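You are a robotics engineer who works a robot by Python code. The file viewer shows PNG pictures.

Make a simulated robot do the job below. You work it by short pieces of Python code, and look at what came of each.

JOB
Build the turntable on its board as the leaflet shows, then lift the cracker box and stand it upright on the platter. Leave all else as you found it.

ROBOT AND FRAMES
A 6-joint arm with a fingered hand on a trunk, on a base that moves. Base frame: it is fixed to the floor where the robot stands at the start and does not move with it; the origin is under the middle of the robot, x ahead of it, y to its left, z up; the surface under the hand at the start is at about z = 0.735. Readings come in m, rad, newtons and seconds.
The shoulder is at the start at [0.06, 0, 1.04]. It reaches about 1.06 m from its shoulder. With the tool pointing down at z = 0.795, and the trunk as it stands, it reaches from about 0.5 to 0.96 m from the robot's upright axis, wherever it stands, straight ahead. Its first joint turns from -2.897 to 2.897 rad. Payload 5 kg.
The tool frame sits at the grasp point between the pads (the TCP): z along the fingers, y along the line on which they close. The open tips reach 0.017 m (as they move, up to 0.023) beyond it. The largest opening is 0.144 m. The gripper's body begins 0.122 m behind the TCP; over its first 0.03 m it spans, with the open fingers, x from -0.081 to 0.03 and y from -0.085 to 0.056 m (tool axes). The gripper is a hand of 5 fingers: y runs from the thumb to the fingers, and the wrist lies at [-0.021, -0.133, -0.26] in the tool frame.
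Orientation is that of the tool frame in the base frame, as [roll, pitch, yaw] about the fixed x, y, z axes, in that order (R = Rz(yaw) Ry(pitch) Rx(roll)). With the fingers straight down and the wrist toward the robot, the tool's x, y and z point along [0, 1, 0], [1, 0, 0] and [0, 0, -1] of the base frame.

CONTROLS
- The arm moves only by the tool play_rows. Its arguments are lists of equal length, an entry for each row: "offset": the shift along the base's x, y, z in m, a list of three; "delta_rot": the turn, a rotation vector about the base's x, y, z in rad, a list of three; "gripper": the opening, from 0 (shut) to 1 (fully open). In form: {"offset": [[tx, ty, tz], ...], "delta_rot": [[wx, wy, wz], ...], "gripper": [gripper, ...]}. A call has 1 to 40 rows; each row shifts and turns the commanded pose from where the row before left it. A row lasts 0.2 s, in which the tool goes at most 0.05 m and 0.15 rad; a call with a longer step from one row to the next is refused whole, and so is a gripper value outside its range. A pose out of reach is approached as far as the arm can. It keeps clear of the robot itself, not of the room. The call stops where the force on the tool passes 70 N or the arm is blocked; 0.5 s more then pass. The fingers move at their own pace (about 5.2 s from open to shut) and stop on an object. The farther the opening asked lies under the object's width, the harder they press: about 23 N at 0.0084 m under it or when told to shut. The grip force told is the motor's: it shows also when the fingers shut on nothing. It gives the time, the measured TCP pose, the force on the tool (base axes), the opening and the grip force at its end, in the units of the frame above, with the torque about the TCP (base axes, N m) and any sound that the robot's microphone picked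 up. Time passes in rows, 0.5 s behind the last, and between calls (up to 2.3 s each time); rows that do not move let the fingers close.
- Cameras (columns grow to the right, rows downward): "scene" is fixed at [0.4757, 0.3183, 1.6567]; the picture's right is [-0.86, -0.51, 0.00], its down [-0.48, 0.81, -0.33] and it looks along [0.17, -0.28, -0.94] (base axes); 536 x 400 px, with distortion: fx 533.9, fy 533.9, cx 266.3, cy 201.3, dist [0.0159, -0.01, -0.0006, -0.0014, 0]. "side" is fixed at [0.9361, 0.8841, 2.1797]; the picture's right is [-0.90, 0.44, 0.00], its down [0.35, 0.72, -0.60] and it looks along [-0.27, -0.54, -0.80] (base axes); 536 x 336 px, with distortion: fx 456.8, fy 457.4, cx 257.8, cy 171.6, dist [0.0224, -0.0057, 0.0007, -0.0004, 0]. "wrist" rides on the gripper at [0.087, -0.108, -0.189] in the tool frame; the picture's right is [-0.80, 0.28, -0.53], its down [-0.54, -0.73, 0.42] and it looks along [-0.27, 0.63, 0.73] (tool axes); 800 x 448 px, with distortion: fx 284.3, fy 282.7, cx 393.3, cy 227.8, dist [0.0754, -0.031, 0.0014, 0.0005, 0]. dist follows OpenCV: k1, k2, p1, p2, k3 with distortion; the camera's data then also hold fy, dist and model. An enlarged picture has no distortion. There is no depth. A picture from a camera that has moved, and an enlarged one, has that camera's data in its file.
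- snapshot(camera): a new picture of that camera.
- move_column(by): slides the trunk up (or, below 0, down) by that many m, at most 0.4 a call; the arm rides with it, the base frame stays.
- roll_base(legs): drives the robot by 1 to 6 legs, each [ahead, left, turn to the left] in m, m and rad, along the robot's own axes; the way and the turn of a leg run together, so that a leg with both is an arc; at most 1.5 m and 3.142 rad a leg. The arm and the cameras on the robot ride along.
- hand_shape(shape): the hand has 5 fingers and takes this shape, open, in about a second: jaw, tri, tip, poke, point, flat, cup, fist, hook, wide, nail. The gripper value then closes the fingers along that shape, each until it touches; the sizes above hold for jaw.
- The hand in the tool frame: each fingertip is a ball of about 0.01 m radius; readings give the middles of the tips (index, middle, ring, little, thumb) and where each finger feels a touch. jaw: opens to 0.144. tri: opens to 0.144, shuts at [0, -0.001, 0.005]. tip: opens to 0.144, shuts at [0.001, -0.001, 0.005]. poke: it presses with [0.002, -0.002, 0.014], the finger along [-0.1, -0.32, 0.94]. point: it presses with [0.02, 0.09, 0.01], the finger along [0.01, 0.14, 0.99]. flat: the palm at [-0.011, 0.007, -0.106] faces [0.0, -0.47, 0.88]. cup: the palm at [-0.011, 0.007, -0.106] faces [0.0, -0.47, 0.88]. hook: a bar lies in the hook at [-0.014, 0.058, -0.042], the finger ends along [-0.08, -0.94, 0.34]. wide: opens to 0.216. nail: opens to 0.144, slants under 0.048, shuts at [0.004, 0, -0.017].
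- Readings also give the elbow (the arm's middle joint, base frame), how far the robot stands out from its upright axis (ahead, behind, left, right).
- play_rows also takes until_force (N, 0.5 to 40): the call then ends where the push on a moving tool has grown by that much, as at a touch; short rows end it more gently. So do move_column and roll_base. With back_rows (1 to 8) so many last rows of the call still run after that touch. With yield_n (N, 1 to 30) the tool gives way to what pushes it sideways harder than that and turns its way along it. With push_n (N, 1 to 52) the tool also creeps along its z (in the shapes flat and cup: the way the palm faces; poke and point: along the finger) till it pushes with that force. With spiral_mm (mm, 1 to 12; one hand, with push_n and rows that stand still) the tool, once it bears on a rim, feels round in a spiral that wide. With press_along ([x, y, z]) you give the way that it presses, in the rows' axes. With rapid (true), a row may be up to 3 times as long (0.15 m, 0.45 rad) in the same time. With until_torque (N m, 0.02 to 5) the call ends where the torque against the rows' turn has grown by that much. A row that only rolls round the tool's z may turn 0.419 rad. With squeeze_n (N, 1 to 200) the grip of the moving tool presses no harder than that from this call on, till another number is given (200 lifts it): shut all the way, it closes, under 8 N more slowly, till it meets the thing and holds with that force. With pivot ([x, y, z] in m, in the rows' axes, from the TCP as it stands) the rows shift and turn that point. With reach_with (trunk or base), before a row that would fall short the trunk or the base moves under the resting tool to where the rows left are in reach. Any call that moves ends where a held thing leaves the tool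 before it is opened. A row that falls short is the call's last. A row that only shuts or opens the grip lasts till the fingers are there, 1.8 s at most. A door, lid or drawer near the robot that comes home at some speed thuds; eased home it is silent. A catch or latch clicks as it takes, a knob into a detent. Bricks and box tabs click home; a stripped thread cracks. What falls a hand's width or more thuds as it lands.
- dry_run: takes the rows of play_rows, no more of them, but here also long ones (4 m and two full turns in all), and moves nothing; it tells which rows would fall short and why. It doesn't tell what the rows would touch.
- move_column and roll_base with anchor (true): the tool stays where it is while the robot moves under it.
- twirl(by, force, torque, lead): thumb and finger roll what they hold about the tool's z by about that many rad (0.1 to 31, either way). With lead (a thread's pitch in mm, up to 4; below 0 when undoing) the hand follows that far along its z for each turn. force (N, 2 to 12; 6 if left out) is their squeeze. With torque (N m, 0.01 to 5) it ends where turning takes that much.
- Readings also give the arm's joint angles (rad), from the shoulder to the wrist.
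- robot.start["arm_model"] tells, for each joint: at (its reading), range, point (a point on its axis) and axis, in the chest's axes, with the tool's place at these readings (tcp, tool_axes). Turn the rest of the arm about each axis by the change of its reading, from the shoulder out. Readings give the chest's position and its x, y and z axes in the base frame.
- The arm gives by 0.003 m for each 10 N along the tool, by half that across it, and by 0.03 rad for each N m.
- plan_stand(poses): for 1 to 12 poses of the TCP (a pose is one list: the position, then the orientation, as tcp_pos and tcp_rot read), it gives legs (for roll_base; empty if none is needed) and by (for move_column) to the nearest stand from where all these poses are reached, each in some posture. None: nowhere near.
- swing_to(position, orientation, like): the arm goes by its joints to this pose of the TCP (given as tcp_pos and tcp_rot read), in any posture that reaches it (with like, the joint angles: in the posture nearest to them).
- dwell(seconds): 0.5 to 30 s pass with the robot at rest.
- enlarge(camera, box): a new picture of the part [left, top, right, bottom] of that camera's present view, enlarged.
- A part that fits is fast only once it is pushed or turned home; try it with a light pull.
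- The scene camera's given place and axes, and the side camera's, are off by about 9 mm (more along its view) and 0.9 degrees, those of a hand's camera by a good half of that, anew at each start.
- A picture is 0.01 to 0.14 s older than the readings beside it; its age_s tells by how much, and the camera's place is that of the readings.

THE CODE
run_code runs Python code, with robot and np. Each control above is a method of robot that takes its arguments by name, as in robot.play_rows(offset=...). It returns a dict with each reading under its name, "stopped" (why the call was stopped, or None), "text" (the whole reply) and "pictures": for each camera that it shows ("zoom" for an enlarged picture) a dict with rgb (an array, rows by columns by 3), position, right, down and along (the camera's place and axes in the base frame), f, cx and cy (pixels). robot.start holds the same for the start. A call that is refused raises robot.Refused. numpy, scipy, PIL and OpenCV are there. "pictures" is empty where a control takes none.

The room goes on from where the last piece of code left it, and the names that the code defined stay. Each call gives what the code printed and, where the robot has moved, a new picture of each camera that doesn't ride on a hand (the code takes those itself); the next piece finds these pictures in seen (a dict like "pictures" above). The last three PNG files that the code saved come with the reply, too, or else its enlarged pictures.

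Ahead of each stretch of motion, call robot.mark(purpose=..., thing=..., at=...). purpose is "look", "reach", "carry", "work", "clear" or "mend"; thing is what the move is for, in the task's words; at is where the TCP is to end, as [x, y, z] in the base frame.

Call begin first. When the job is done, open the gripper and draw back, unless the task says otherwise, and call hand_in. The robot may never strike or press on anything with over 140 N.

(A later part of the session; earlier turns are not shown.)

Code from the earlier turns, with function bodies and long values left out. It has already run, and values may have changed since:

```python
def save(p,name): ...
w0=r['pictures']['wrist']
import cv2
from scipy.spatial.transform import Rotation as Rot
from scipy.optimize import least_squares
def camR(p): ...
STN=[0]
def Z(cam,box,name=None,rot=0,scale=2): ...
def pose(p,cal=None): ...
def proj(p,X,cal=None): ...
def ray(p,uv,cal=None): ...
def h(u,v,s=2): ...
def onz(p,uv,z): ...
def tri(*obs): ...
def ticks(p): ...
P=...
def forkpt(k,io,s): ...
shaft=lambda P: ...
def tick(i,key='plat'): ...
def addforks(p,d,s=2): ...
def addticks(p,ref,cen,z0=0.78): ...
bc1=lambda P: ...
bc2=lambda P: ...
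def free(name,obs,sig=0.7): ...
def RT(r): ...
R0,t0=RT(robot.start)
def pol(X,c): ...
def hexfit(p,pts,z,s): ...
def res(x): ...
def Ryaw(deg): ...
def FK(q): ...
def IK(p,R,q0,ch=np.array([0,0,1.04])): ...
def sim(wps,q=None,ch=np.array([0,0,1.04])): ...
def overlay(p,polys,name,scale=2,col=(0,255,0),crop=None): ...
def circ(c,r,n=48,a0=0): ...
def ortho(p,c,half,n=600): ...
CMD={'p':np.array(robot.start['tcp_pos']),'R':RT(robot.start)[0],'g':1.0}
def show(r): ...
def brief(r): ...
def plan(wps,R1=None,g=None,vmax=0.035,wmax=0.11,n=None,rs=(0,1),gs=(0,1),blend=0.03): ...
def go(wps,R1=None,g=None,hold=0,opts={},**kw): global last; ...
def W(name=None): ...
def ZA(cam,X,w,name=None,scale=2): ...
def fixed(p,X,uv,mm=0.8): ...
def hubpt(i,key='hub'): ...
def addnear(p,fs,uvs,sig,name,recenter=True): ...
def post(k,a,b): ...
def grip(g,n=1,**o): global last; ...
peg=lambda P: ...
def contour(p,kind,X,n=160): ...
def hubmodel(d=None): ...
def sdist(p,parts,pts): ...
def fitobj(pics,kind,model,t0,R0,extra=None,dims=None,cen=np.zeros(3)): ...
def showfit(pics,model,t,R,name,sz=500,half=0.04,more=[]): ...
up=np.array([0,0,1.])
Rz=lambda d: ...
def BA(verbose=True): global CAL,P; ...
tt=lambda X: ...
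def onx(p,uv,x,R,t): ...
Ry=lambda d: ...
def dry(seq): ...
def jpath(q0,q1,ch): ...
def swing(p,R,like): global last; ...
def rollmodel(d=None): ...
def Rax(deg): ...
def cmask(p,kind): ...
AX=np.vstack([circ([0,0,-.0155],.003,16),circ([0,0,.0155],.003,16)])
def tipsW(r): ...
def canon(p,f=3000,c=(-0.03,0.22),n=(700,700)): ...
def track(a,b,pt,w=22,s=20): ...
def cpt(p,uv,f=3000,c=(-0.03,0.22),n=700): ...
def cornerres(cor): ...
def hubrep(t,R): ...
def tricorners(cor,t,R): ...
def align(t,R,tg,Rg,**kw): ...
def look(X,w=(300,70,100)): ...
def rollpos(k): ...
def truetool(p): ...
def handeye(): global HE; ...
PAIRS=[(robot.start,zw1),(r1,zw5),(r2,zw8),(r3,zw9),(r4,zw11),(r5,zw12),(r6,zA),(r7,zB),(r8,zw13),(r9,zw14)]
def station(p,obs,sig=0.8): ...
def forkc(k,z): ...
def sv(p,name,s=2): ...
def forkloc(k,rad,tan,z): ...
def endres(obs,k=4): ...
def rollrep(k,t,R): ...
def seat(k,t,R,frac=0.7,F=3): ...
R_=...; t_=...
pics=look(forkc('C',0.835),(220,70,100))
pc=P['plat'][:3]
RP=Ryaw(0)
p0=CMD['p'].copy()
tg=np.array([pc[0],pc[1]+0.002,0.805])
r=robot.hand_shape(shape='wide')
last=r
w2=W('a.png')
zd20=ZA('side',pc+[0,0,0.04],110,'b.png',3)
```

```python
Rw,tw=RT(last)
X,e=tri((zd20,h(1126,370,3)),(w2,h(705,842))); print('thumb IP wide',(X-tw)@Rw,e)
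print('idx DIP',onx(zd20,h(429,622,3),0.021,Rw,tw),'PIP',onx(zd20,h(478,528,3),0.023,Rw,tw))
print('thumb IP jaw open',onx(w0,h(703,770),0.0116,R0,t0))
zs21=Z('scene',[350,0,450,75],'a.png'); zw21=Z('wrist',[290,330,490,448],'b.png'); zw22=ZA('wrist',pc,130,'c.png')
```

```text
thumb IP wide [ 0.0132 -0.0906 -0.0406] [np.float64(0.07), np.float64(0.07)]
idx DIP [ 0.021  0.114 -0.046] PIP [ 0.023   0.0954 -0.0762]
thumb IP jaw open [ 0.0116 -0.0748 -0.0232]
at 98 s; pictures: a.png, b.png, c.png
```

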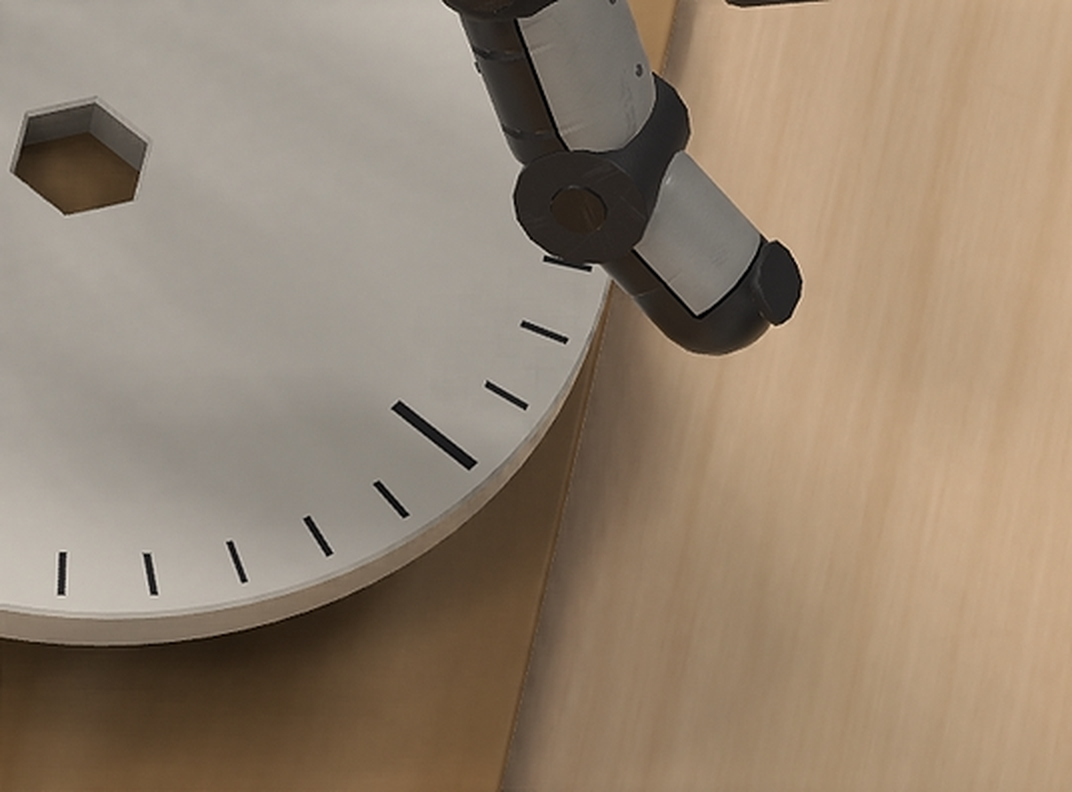

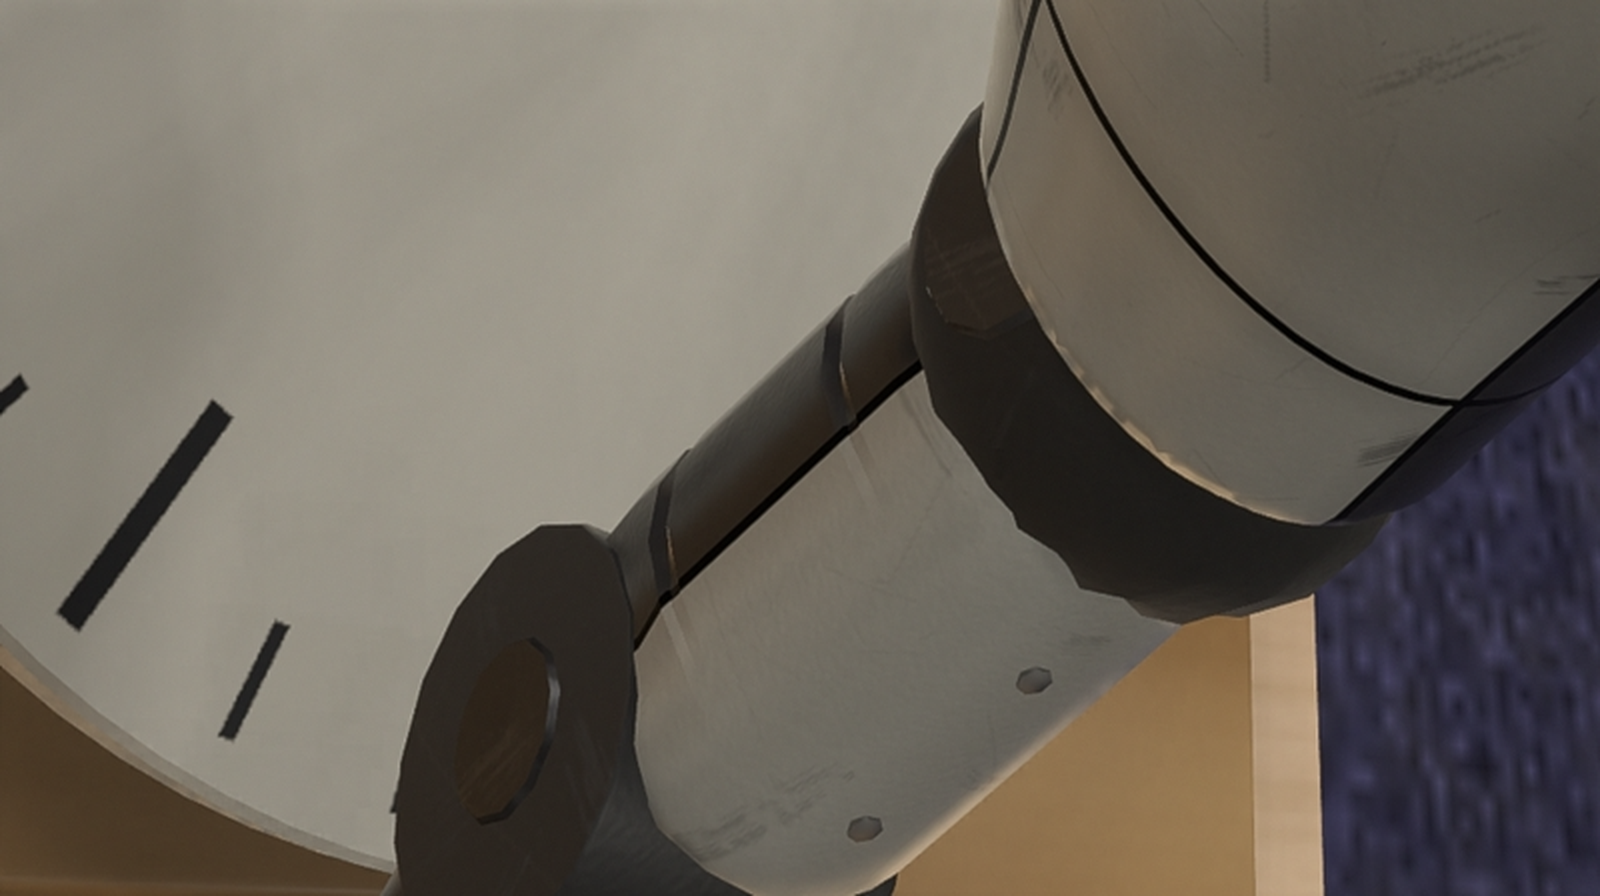

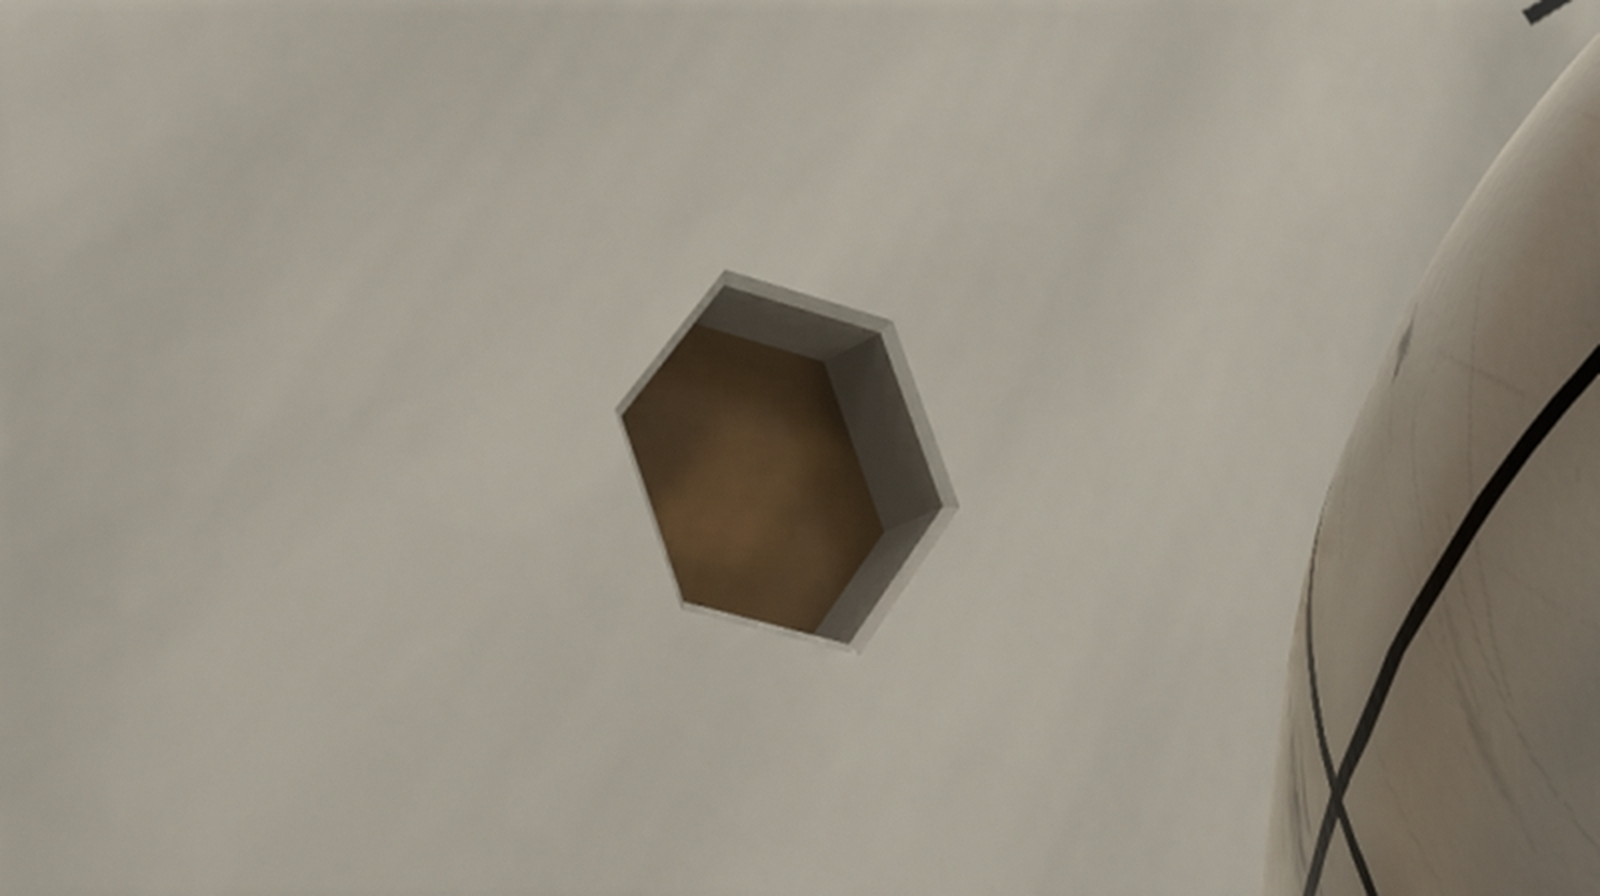

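```python
Rx=lambda d:Rot.from_euler('x',d,degrees=True).as_matrix()
RH=Ryaw(44.5)@Rx(-2.5); print(RH[:,1])
e=np.array([np.cos(np.radians(44.5)),np.sin(np.radians(44.5)),0]); it=np.array([0.0003,0.057,0.0062])
gp=pc-0.0007*e+[0,0,-0.002]-RH@it; print(gp,gp+RH@[0,-0.058,0.004]-pc)
pl=gp+np.r_[P['base'][:2],0.862]-pc
dry([(gp+[0,0,0.045],RH),(gp,RH),(gp+[0,0,0.1],RH),(pl+[0,0,0.02],RH),(pl,RH)])
robot.mark(purpose='reach',thing='platter',at=gp.tolist())
CMD['p']=np.array([0.6531,-0.3676,0.8056])
r=go([gp+[0,0,0.045]],RH,wmax=0.14)
r=robot.hand_shape(shape='tip'); CMD['g']=1.0; last=r
r=go([gp+[0,0,0.017]],None,0.094/0.144,n=10,gs=(0,0.9))
print(tipsW(r)[[0,4]]-pc)
pics=look(pc,(150,60,80)); PAIRS.append((r,pics[0])); sv(pics[0],'a.png');sv(pics[1],'b.png');sv(pics[2],'c.png',2); zwp=Z('wrist',[130,170,480,420])
```

```text
[0.7126 0.7002 0.0436]
[ 0.6128 -0.4112  0.7868] [-0.0823 -0.0813 -0.0048]
every row is in reach
fingertips at the last pose, as now bent (base frame): [[0.721, -0.025, 0.893], [0.735, -0.046, 0.89], [0.754, -0.061, 0.896], [0.763, -0.089, 0.913], [0.559, -0.197, 0.88]]
[ 0.85  0.95 -0.    1.03  0.27  1.54 -2.33] 0.0 step 0.07 j6 0.69 elbow [ 0.2659 -0.2336  1.2137] wr [ 0.5246 -0.5278  1.086 ]
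[ 0.85  1.01  0.    1.04  0.31  1.47 -2.35] 0.0 step 0.0 j6 1.47 elbow [ 0.2723 -0.2408  1.1952] wr [ 0.5246 -0.5278  1.041 ]
[ 0.85  0.89 -0.    0.99  0.22  1.63 -2.3 ] 0.0 step 0.01 j6 1.48 elbow [ 0.2591 -0.2258  1.231 ] wr [ 0.5246 -0.5278  1.141 ]
[ 0.43  0.45 -0.    1.74  0.59  1.04 -2.04] 0.0 step 0.09 j6 1.04 elbow [ 0.2316 -0.0796  1.3419] wr [ 0.5563 -0.2303  1.1379]
[ 0.43  0.48 -0.    1.75  0.63  1.01 -2.07] 0.0 step 0.0 j6 1.01 elbow [ 0.2394 -0.0833  1.3364] wr [ 0.5563 -0.2303  1.1179]
t 100.2 pos [ 0.6123 -0.4122  0.832 ] cmd [ 0.6128 -0.4112  0.8318] yaw 44.31 z [ 0.0347  0.0297 -0.999 ] F [0.8, 0.0, 0.5] M [-0.02, -0.01, 0.01] w 0.2154 ff 0.0 stopped None
   fingertips: [[0.0085, 0.1169, -0.0251], [-0.0158, 0.1176, -0.0243], [-0.0394, 0.119, -0.0301], [-0.0663, 0.1126, -0.0564], [-0.0008, -0.1197, -0.0229]]
   joint angles: [0.85, 0.948, 0.0, 1.035, 0.278, 1.534, -2.332]
   joints allow a turn about the tool's z of: [1.222, -0.524]
t 104.1 pos [ 0.6132 -0.4106  0.8052] cmd [ 0.6128 -0.4112  0.8038] yaw 44.24 z [ 0.0327  0.0346 -0.9989] F [-0.1, 0.2, 1.0] M [-0.02, -0.02, 0.01] w 0.0928 ff 0.0 stopped None
   fingertips: [[-0.0009, 0.0543, 0.0061], [-0.0124, -0.0039, -0.0688], [-0.036, -0.0099, -0.0806], [-0.0507, -0.0116, -0.0885], [0.0001, -0.0577, 0.004]]
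   joint angles: [0.848, 0.981, 0.0, 1.047, 0.304, 1.491, -2.344]
   joints allow a turn about the tool's z of: [1.222, -0.524]
[[-0.001  -0.0028  0.0166]
 [-0.0819 -0.0802  0.0134]]
at 104 s; pictures: scene, side, a.png, b.png, c.png
```

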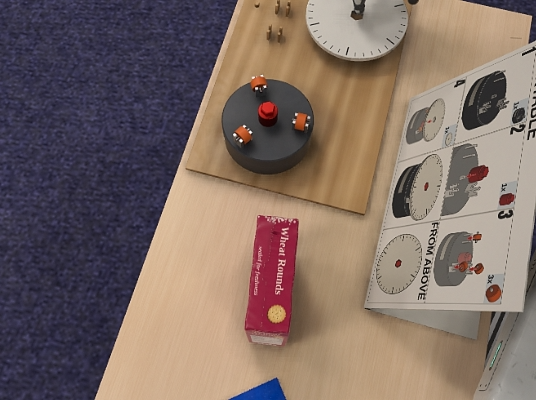

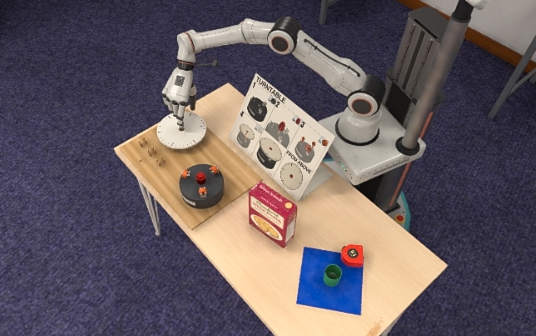

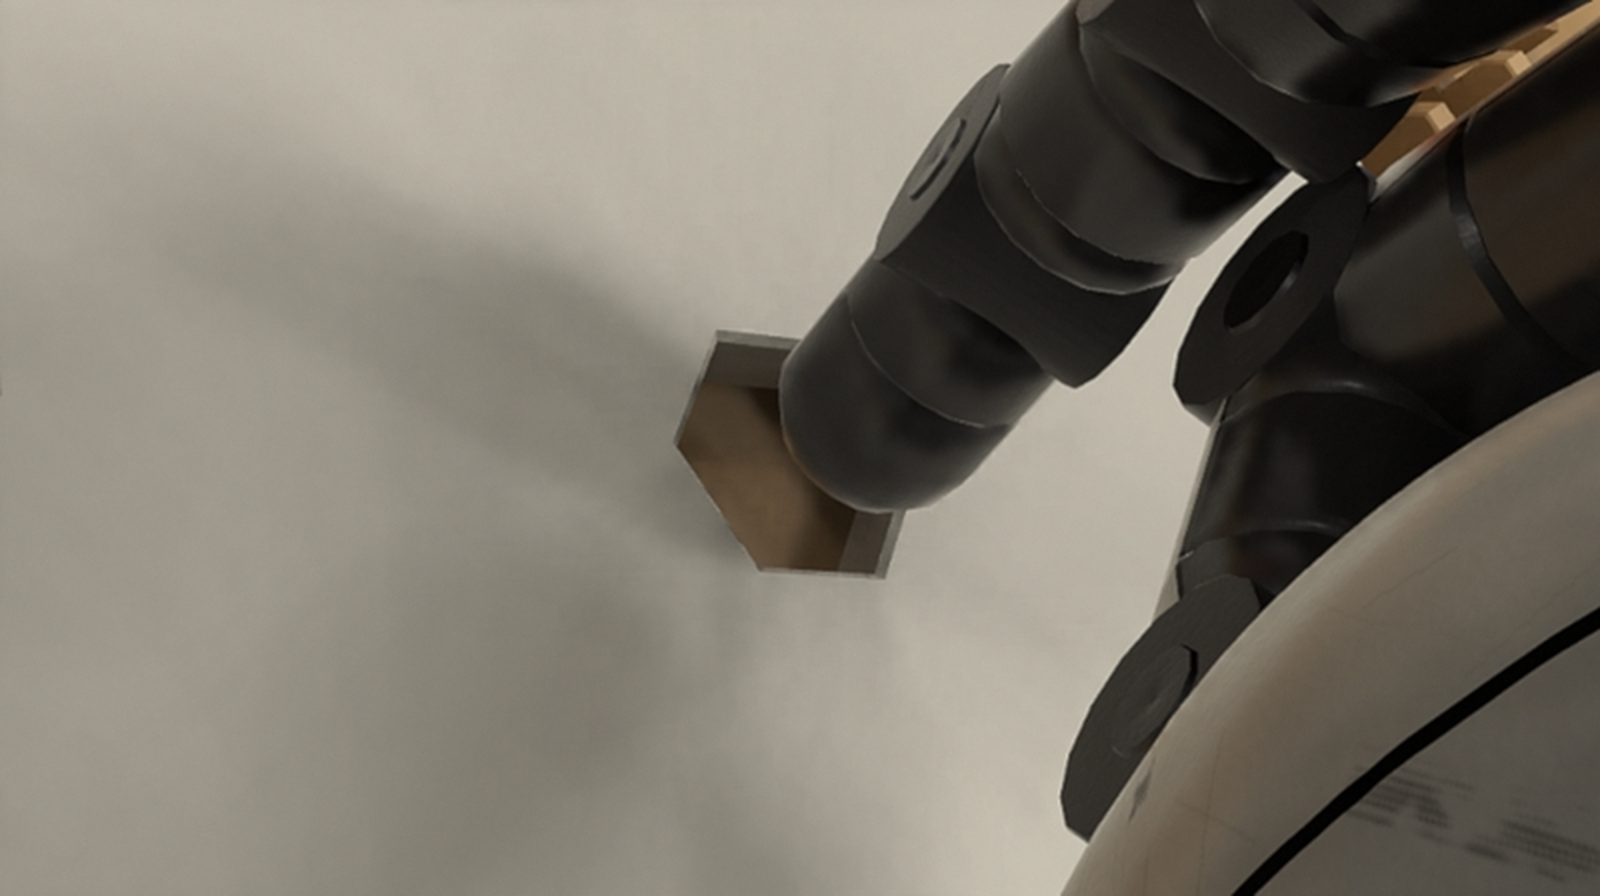

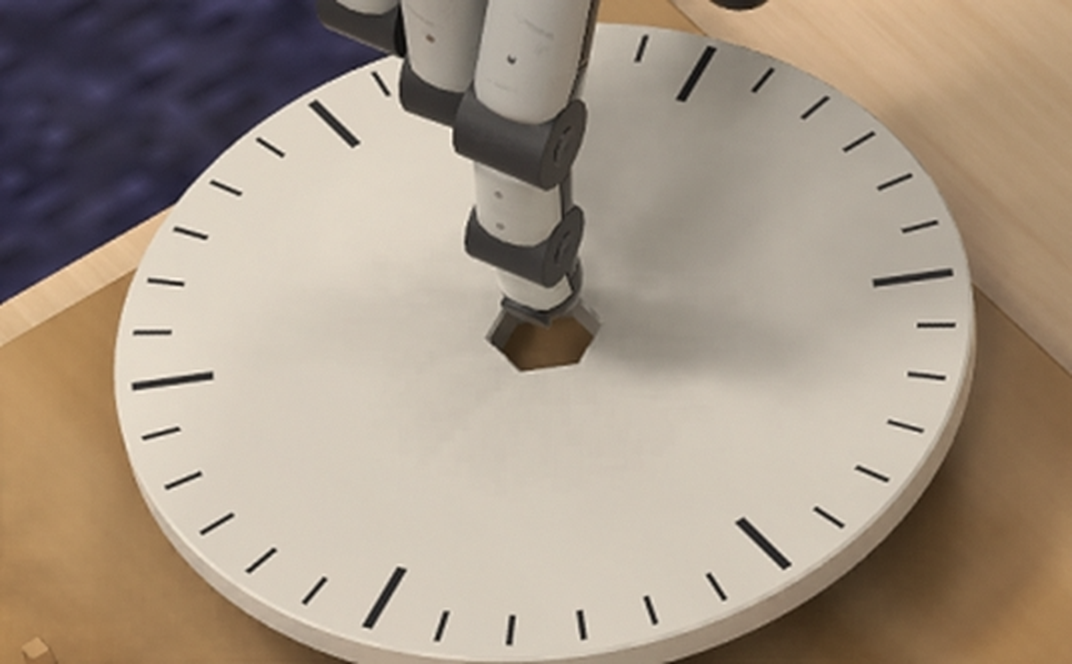

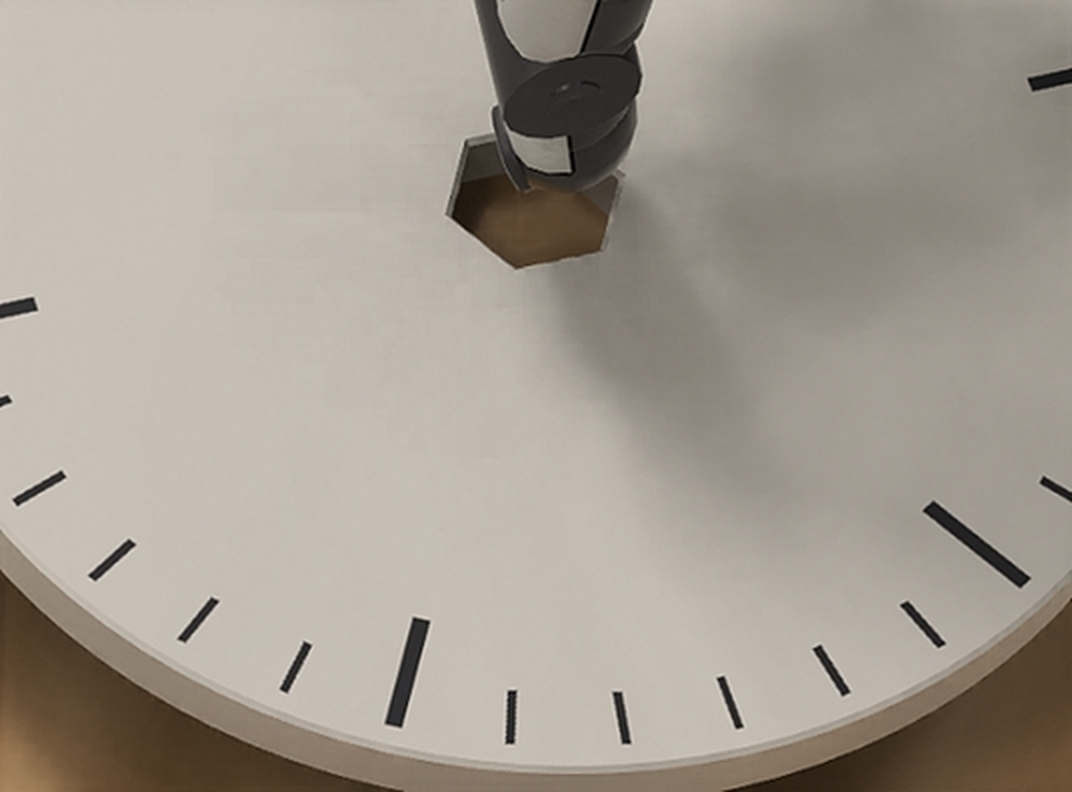

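```python
def ticks2(p):
    g=cv2.cvtColor(p['rgb'],cv2.COLOR_RGB2GRAY).astype(float)
    bg=cv2.morphologyEx(g,cv2.MORPH_CLOSE,np.ones((19,19)))
    m=((g<0.7*bg)&(bg>80)).astype(np.uint8)
    n,l,st,c=cv2.connectedComponentsWithStats(m);out=[]; yy,xx=np.mgrid[:g.shape[0],:g.shape[1]]
    for i in range(1,n):
        x,y,w,hh,a=st[i]
        if 8<a<1200 and x>2 and y>2 and x+w<g.shape[1]-2 and y+hh<g.shape[0]-2:
            mm=cv2.dilate((l==i).astype(np.uint8),np.ones((3,3)))>0
            ring=(cv2.dilate(mm.astype(np.uint8),np.ones((3,3)))>0)&~mm; b=np.median(g[ring])
            if g[ring].min()<0.72*b or g[mm].min()>0.6*b: continue
            w=np.clip(0.93*b-g,0,None)*mm; out.append(((w*xx).sum()/w.sum(),(w*yy).sum()/w.sum(),a))
    return np.array(out).reshape(-1,3)
TK=np.array([[(P['plat'][5] if i%6==0 else P['plat'][4])*f(np.radians(10*i)) for f in (np.cos,np.sin)]+[0] for i in range(36)])
def matchticks(p,t,R,tol=0.005):
    if '_T' not in p: p['_T']=ticks2(p)
    o=[]
    for q in p['_T']:
        a,d=ray(p,q[:2]); n=R[:,2]; X=(a+d*((t-a)@n)/(d@n)-t)@R; D=np.linalg.norm(TK-X,axis=1)
        if D.min()<tol: o.append((D.argmin(),q[:2]))
    return o
Rpl=Rz(np.degrees(P['plat'][3])); m=matchticks(zwp,pc,Rpl); print(len(m))
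station(zwp,[(pc+Rpl@TK[i],uv*2+.5) for i,uv in m],0.5)
Rt,t=truetool(zwp); print(t,(t+np.array(last['fingertips'])@Rt.T)[[0,4]]-pc)
X,er=tri((pics[0],h(885,408)),(pics[2],h(570,129))); f=np.cross(up,e); print(X-pc,er,(X-pc)@e,(X-pc)@f)
print('nail',tri((pics[2],h(527,192)),(pics[1],h(546,324)))[0]-X)
print('hole',[pol(onz(pics[2],h(*uv),pc[2]),pc[:2]) for uv in [(466,138),(444,213),(517,269),(606,251),(627,172)]])
```

```text
14
station res [ 0.1  0.3  0.2  0.1  0.4  0.3 -0.   0.2  0.4  0.4 -0.   0.1 -0.   0.4  0.4  0.3 -0.1  0.3  0.   0.2 -0.6 -0.1 -0.3 -0.   0.3 -2.2 -0.4 -0.  -0.1  0.2  2.4
 -0.4  0.7 -0.1]
[ 0.6145 -0.4107  0.8045] [[ 0.0002 -0.0029  0.0159]
 [-0.0807 -0.0803  0.0127]]
[-0.0021 -0.0017  0.0146] [np.float64(0.58), np.float64(0.58)] -0.0026970431193761102 0.00022299125297011073
nail [ 0.0022  0.0057 -0.0096]
hole [(np.float64(0.0139), np.float64(-16.0)), (np.float64(0.0141), np.float64(44.3)), (np.float64(0.0139), np.float64(105.8)), (np.float64(0.0143), np.float64(164.0)), (np.float64(0.0145), np.float64(-134.6))]
at 104 s; pictures: none, as the robot has not moved
```

```python
CMD['p']=np.array([0.6135,-0.4108,0.8042])
tg=CMD['p']+[0.0009,0.0012,-0.0172]
robot.mark(purpose='reach',thing='platter',at=tg.tolist())
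r=go([tg+[0,0,0.0135],tg],n=7,blend=0.001,opts=dict(until_force=2.5))
if not r['stopped']:
    r=grip(0.0,3,squeeze_n=12)
print(tipsW(r)[[0,4]]-pc)
pics=look(pc,(150,80,120)); PAIRS.append((r,pics[0])); sv(pics[0],'a.png',1);sv(pics[1],'b.png');sv(pics[2],'c.png',2)
```

```text
t 106.0 pos [ 0.6138 -0.4102  0.7892] cmd [ 0.6138 -0.4102  0.7892] yaw 44.36 z [ 0.034   0.0333 -0.9989] F [0.1, -0.9, 0.1] M [0.04, -0.05, 0.01] w 0.0954 ff 0.0 stopped stopped in row 7: the force on the tool changed by as much as was asked; the commanded pose now lies on the row's line, as far along as the tool got
   fingertips: [[0.0004, 0.0566, 0.006], [-0.012, -0.0049, -0.067], [-0.0346, -0.0097, -0.0799], [-0.0518, -0.0115, -0.0881], [-0.0001, -0.0588, 0.0037]]
   touch: [[-0.0067, 0.0652, 0.008], -, -, -, -]
   joint angles: [0.848, 1.0, 0.0, 1.049, 0.316, 1.471, -2.353]
   joints allow a turn about the tool's z of: [1.222, -0.524]
   stopped in row 7: the force on the tool changed by as much as was asked; the commanded pose now lies on the row's line, as far along as the tool got
[[ 0.0002  0.0002  0.0008]
 [-0.0819 -0.0808 -0.0024]]
at 106 s; pictures: scene, side, a.png, b.png, c.png
```

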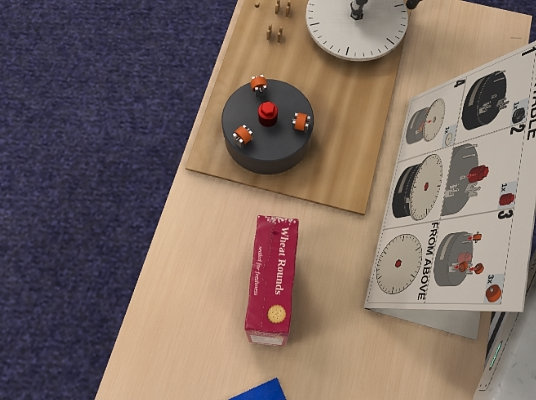

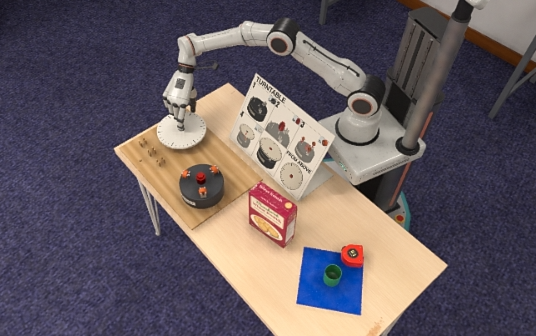

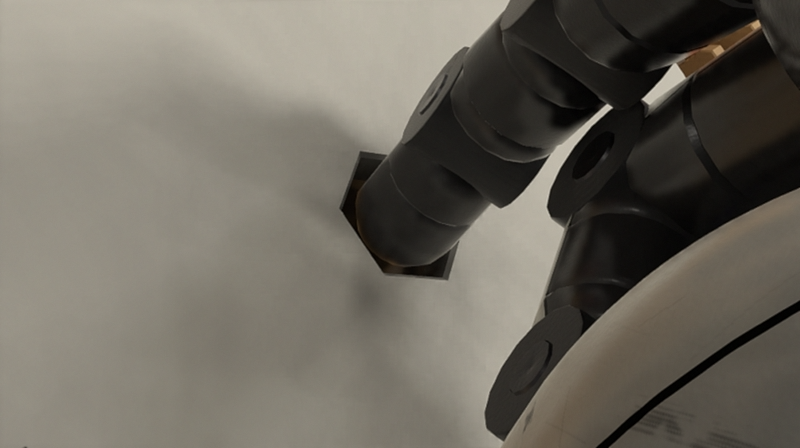

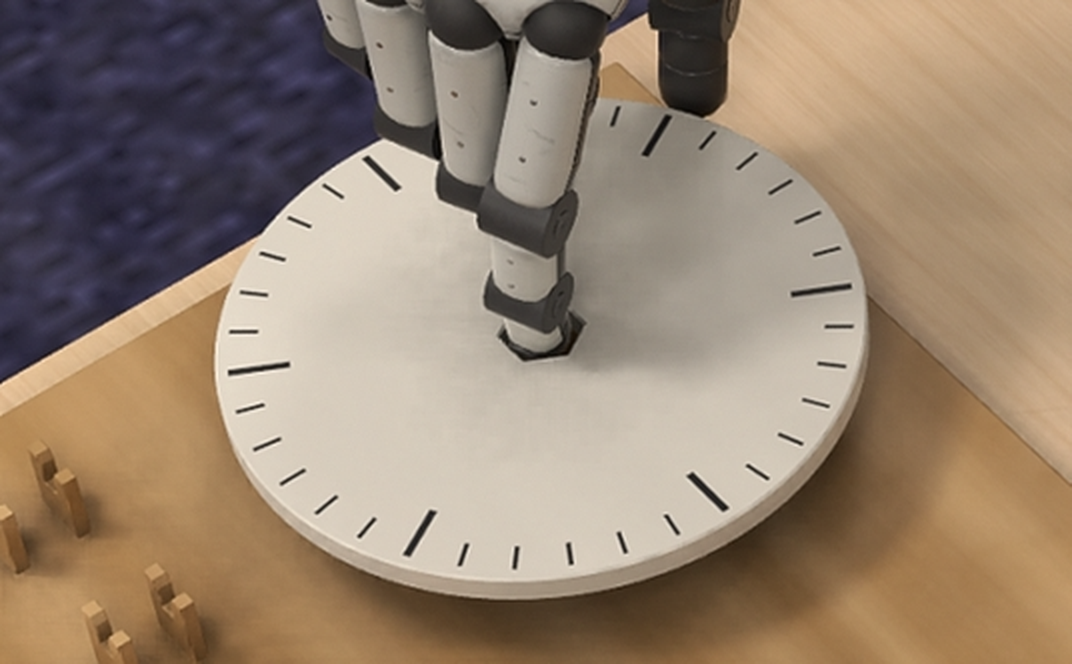

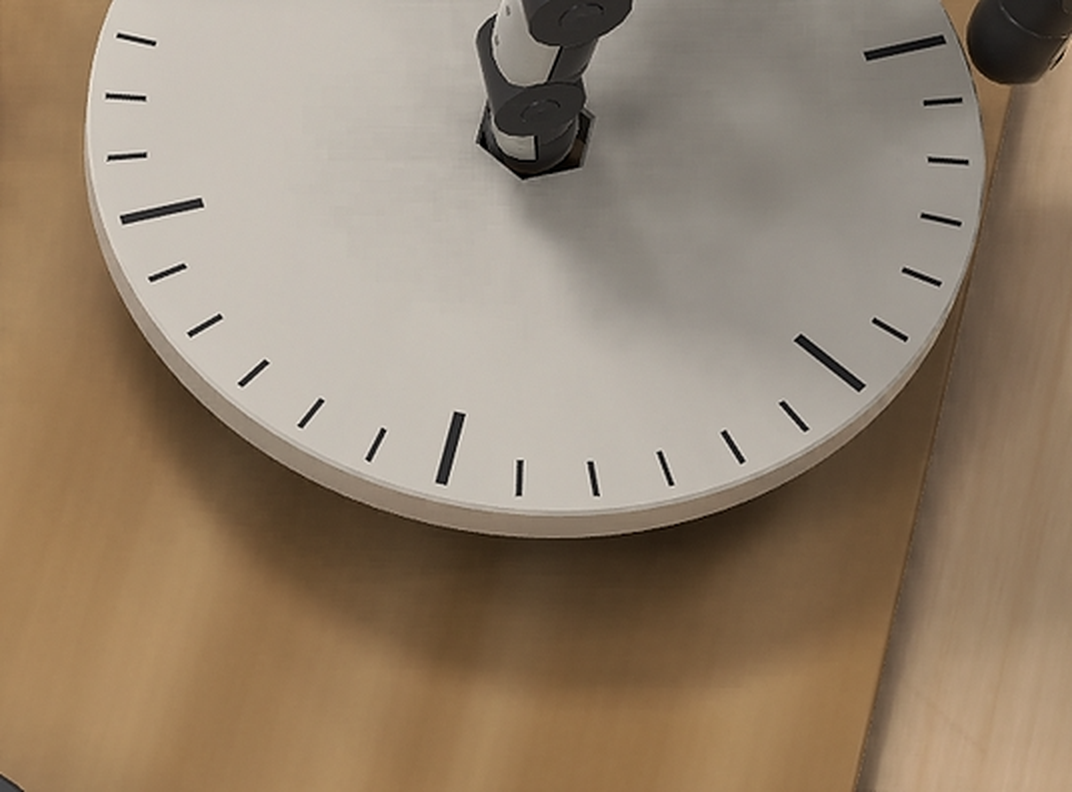

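```python
sh=-0.0017*e+0.0004*RH[:,0]
r=go([CMD['p']+sh,CMD['p']+sh+[0,0,-0.0024]],n=4,blend=0.0005,opts=dict(until_force=3))
if not r['stopped']:
    r=grip(0.0,3,squeeze_n=12)
print(tipsW(r)[[0,4]]-pc)
def fitplat(pics,t0,R0,show=None):
    t,R=np.array(t0,float),R0
    for tol in (0.007,0.003,0.0015):
        M=[matchticks(p,t,R,tol) for p in pics]
        def f(x):
            R1=Rot.from_rotvec(x[3:]).as_matrix()@R
            return np.concatenate([(proj(p,t+x[:3]+TK[[i for i,_ in m]]@R1.T)-np.array([uv for _,uv in m])).ravel() for p,m in zip(pics,M) if m])
        s=least_squares(f,np.zeros(6),x_scale=1e-3,loss='soft_l1',f_scale=0.5); t=t+s.x[:3]; R=Rot.from_rotvec(s.x[3:]).as_matrix()@R
    rms=np.sqrt(np.mean(s.fun**2)); sd=np.sqrt(np.diag(np.linalg.inv(s.jac.T@s.jac)))*rms
    print([len(m) for m in M],'rms',round(rms,2),'centre',t,'+-',sd[:3],'normal',R[:,2],'hex',round((np.degrees(np.arctan2(R[1,0],R[0,0]))+45)%60-45,2))
    return t,R
pics=look(pc,(400,80,120)); PAIRS.append((r,pics[0])); sv(pics[0],'a.png',1);sv(pics[2],'c.png',2)
tP,RP_=fitplat(pics[1:],pc,Rpl); print(tP-pc)
```

```text
t 107.5 pos [ 0.6131 -0.4116  0.789 ] cmd [ 0.6131 -0.4116  0.789 ] yaw 44.3 z [ 0.0376  0.0353 -0.9987] F [0.1, 0.4, 0.6] M [0.02, -0.09, -0.05] w 0.0953 ff 0.0 stopped stopped in row 4: the force on the tool changed by as much as was asked; the commanded pose now lies on the row's line, as far along as the tool got
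   fingertips: [[0.0005, 0.0569, 0.0054], [-0.012, -0.0049, -0.067], [-0.0346, -0.0097, -0.0799], [-0.0518, -0.0115, -0.0881], [-0.0001, -0.0588, 0.0037]]
   touch: [[0.0054, 0.0631, 0.0164], -, -, -, -]
   joint angles: [0.852, 1.002, 0.0, 1.047, 0.318, 1.471, -2.354]
   joints allow a turn about the tool's z of: [1.222, -0.524]
   stopped in row 4: the force on the tool changed by as much as was asked; the commanded pose now lies on the row's line, as far along as the tool got
[[-0.0003 -0.0009  0.0015]
 [-0.0826 -0.0821 -0.0028]]
[32, 22] rms 0.16 centre [ 0.6539 -0.3706  0.785 ] +- [0.     0.     0.0001] normal [0.0004 0.0006 1.    ] hex -15.53
[ 0.     -0.0001 -0.0001]
at 107 s; pictures: scene, side, a.png, c.png
```

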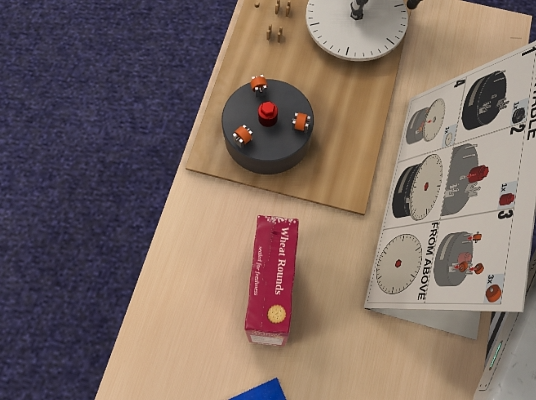

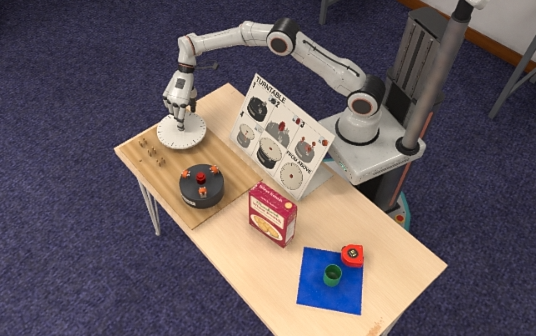

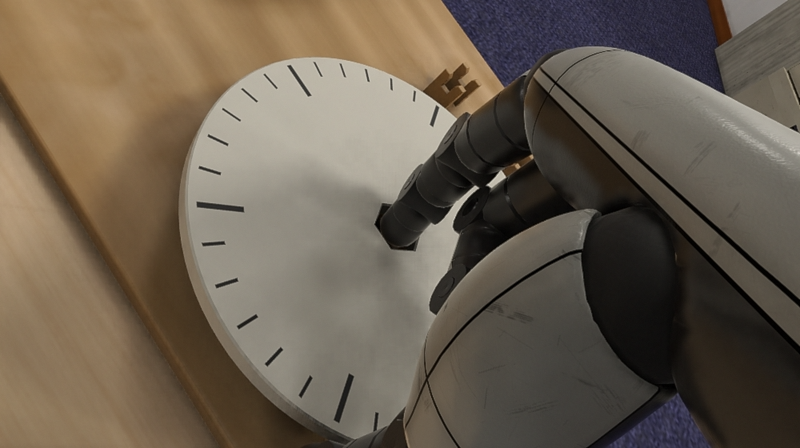

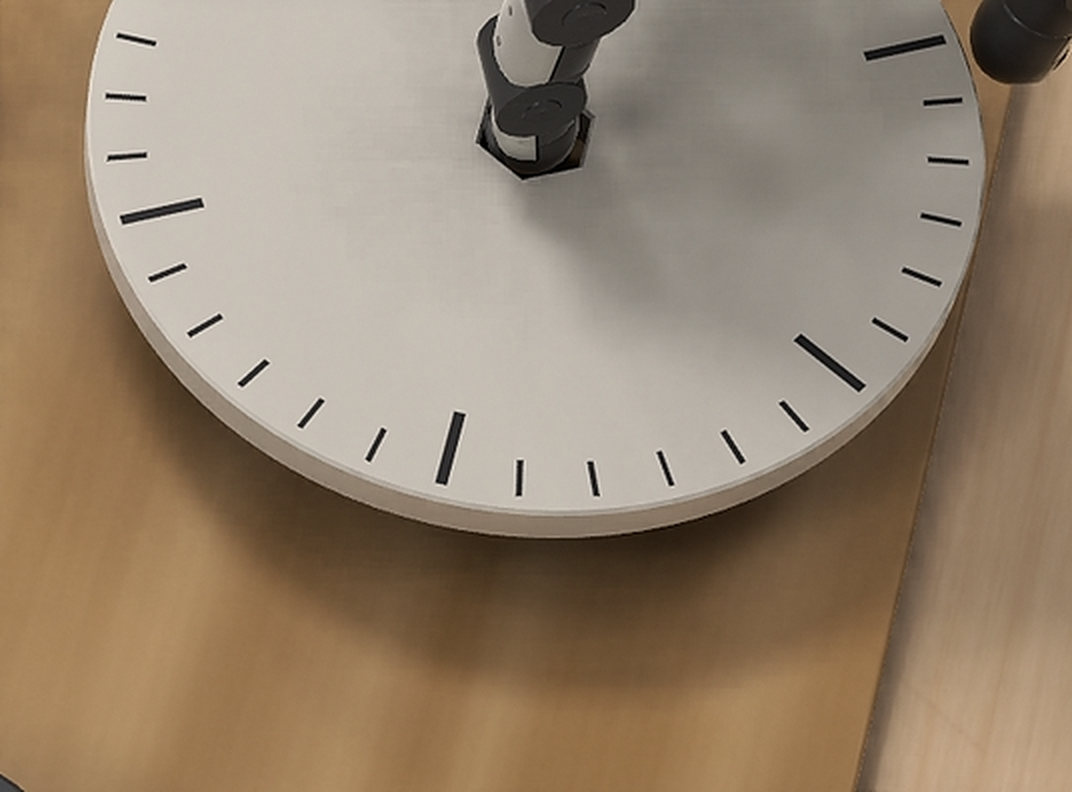

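```python
r=robot.play_rows(offset=[(0.0008*e+[0,0,0.0002]).tolist(),[0,0,0],[0,0,0],[0,0,0]],delta_rot=[[0,0,0]]*4,gripper=[0.6,0,0,0],squeeze_n=12); CMD['p']=CMD['p']+0.0008*e+[0,0,0.0002]; CMD['g']=0; STN[0]+=1; last=r; brief(r)
pics=look(pc,(400,80,120)); tP,RP_=fitplat(pics[1:],pc,Rpl); print(tP-pc,tipsW(r)[[0,4]]-tP)
if 0.078<r['grip_width']<0.092 and r['finger_force']>7:
    robot.mark(purpose='carry',thing='platter',at=pl.tolist())
    r=go([CMD['p']+[0,0,0.005]],n=3,hold=3)
    pics=look(pc,(400,80,120)); tP,RP_=fitplat(pics[1:],tP+[0,0,0.003],RP_); print(tP-pc,tipsW(r)[[0,4]]-tP)
sv(pics[0],'a.png',1);sv(pics[2],'c.png',2)
```

```text
t 109.4 pos [ 0.6131 -0.4105  0.7893] cmd [ 0.6137 -0.411   0.7892] yaw 44.41 z [ 0.0347  0.0354 -0.9988] F [0.5, 0.4, 1.0] M [0.11, -0.07, 0.02] w 0.0823 ff 12.2 stopped None
   mean force: [0.16, 1.0, 1.82]
   fingertips: [[0.0004, 0.0517, 0.0052], [-0.012, -0.0044, -0.0822], [-0.0359, -0.0085, -0.0912], [-0.0519, -0.0087, -0.0988], [-0.0002, -0.0522, 0.0048]]
   touch: [[0.0, 0.0462, 0.009], -, -, -, [-0.0002, -0.0444, 0.0049]]
   joint angles: [0.852, 1.002, 0.0, 1.047, 0.318, 1.473, -2.356]
   joints allow a turn about the tool's z of: [1.222, -0.524]
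[32, 22] rms 0.15 centre [ 0.6535 -0.3711  0.785 ] +- [0.     0.     0.0001] normal [0.0003 0.0008 1.    ] hex -15.52
[-0.0004 -0.0006 -0.0001] [[-0.0036 -0.0028  0.0017]
 [-0.0774 -0.0759 -0.0031]]
t 110.7 pos [ 0.6136 -0.4102  0.7936] cmd [ 0.6137 -0.411   0.7942] yaw 44.36 z [ 0.0412  0.0402 -0.9983] F [-1.9, -1.5, 0.9] M [0.21, -0.21, -0.04] w 0.0798 ff 11.8 stopped None
   mean force: [-0.55, -1.19, 1.51]
   fingertips: [[0.0003, 0.0488, 0.0061], [-0.0118, -0.0031, -0.0825], [-0.0362, -0.0058, -0.0928], [-0.0514, -0.0083, -0.1004], [-0.0002, -0.0522, 0.0048]]
   touch: [[0.0008, 0.0438, 0.0094], -, -, -, [0.0013, -0.0436, 0.0049]]
   joint angles: [0.852, 0.991, 0.0, 1.054, 0.319, 1.478, -2.358]
   joints allow a turn about the tool's z of: [1.222, -0.524]
[32, 22] rms 0.16 centre [ 0.6537 -0.3704  0.7865] +- [0.     0.     0.0001] normal [0.0274 0.0147 0.9995] hex -15.84
[-0.0002  0.      0.0014] [[-0.0053 -0.0053  0.0038]
 [-0.0771 -0.0762 -0.0007]]
at 111 s; pictures: scene, side, a.png, c.png
```

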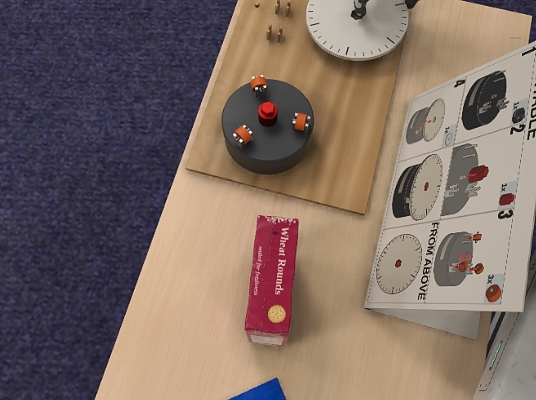

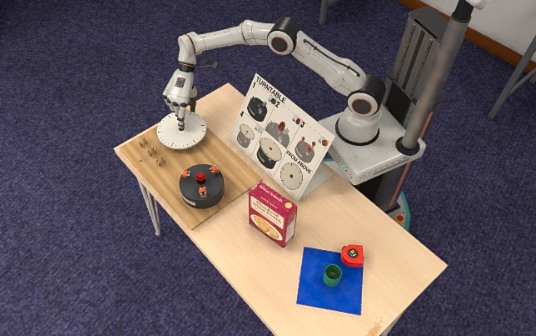

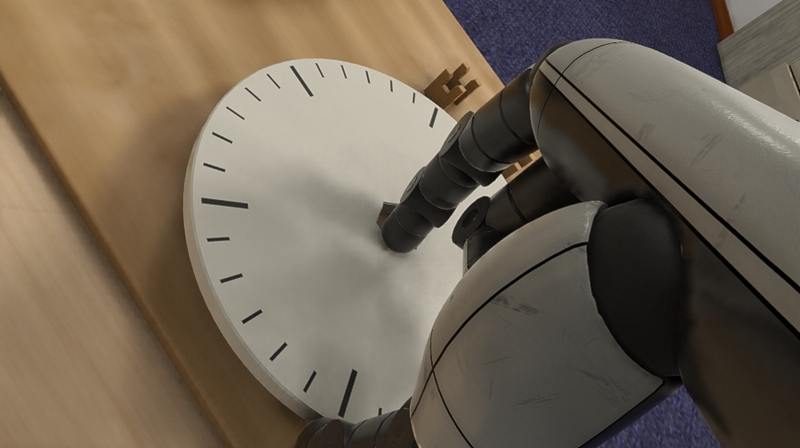

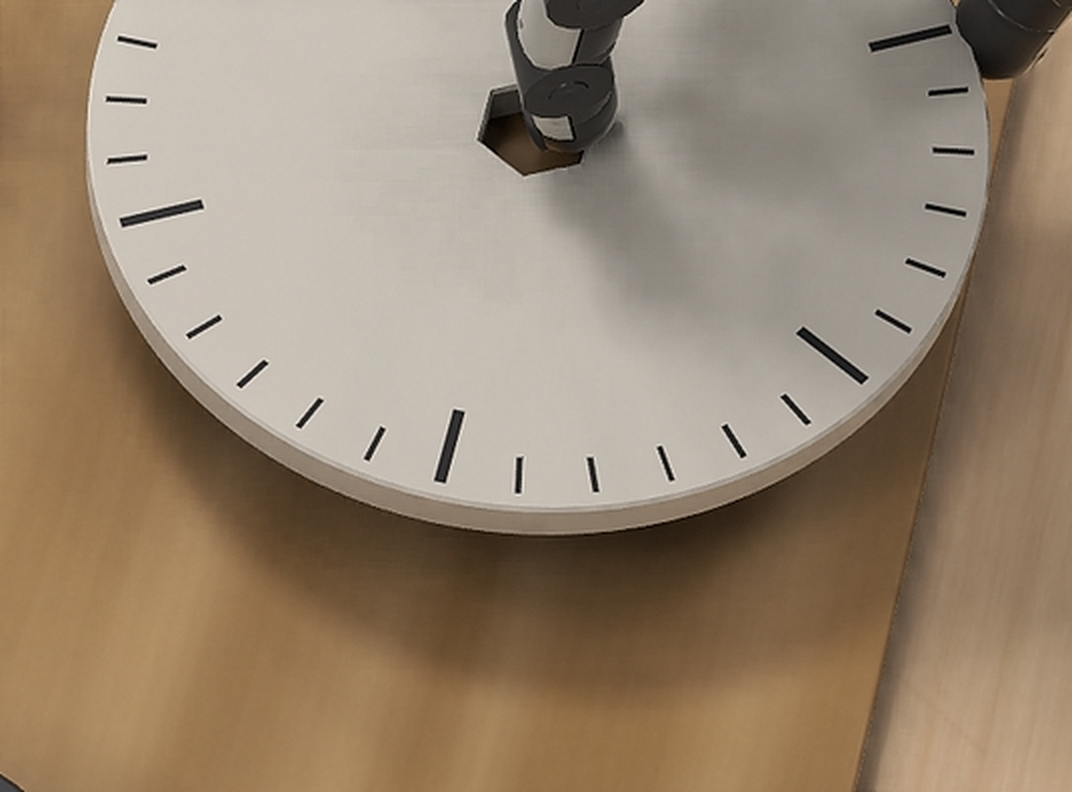

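```python
RH2=Ryaw(44.5)@Rx(-5.5)
g2=np.r_[tP[:2],pc[2]]-0.0018*e+[0,0,0.0005]-RH2@np.array([0.0003,0.0548,0.006]); print(g2,CMD['p'])
robot.mark(purpose='mend',thing='platter',at=g2.tolist())
r=robot.play_rows(offset=[[0,0,-0.0012],[0,0,-0.001],[0,0,0]],delta_rot=[[0,0,0]]*3,gripper=[0,0.635,0.635]); CMD['p']=CMD['p']+[0,0,-0.0022]; CMD['g']=0.635; STN[0]+=1; last=r; brief(r)
pics=look(pc,(400,80,120)); tP,RP_=fitplat(pics[1:],pc,Rpl); print(tP-pc,tipsW(r)[[0,4]]-tP)
sv(pics[2],'c.png',1)
```

```text
[ 0.6133 -0.4105  0.7863] [ 0.6137 -0.411   0.7942]
t 111.8 pos [ 0.6142 -0.41    0.7907] cmd [ 0.6137 -0.411   0.792 ] yaw 44.42 z [ 0.0326  0.0319 -0.999 ] F [0.3, 0.6, 1.1] M [0.02, 0.02, 0.02] w 0.0899 ff 0.1 stopped None
   fingertips: [[0.0004, 0.054, 0.0052], [-0.0118, -0.0031, -0.0825], [-0.0362, -0.0058, -0.0928], [-0.0514, -0.0083, -0.1004], [-0.0004, -0.0571, 0.0044]]
   joint angles: [0.848, 0.998, 0.0, 1.049, 0.314, 1.473, -2.351]
   joints allow a turn about the tool's z of: [1.222, -0.524]
[33, 22] rms 0.15 centre [ 0.6539 -0.3706  0.785 ] +- [0.     0.     0.0001] normal [0.0004 0.0007 1.    ] hex -15.44
[ 0.     -0.0002 -0.0001] [[-0.0013 -0.0012  0.003 ]
 [-0.0801 -0.0795 -0.0013]]
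at 112 s; pictures: scene, side, c.png
```

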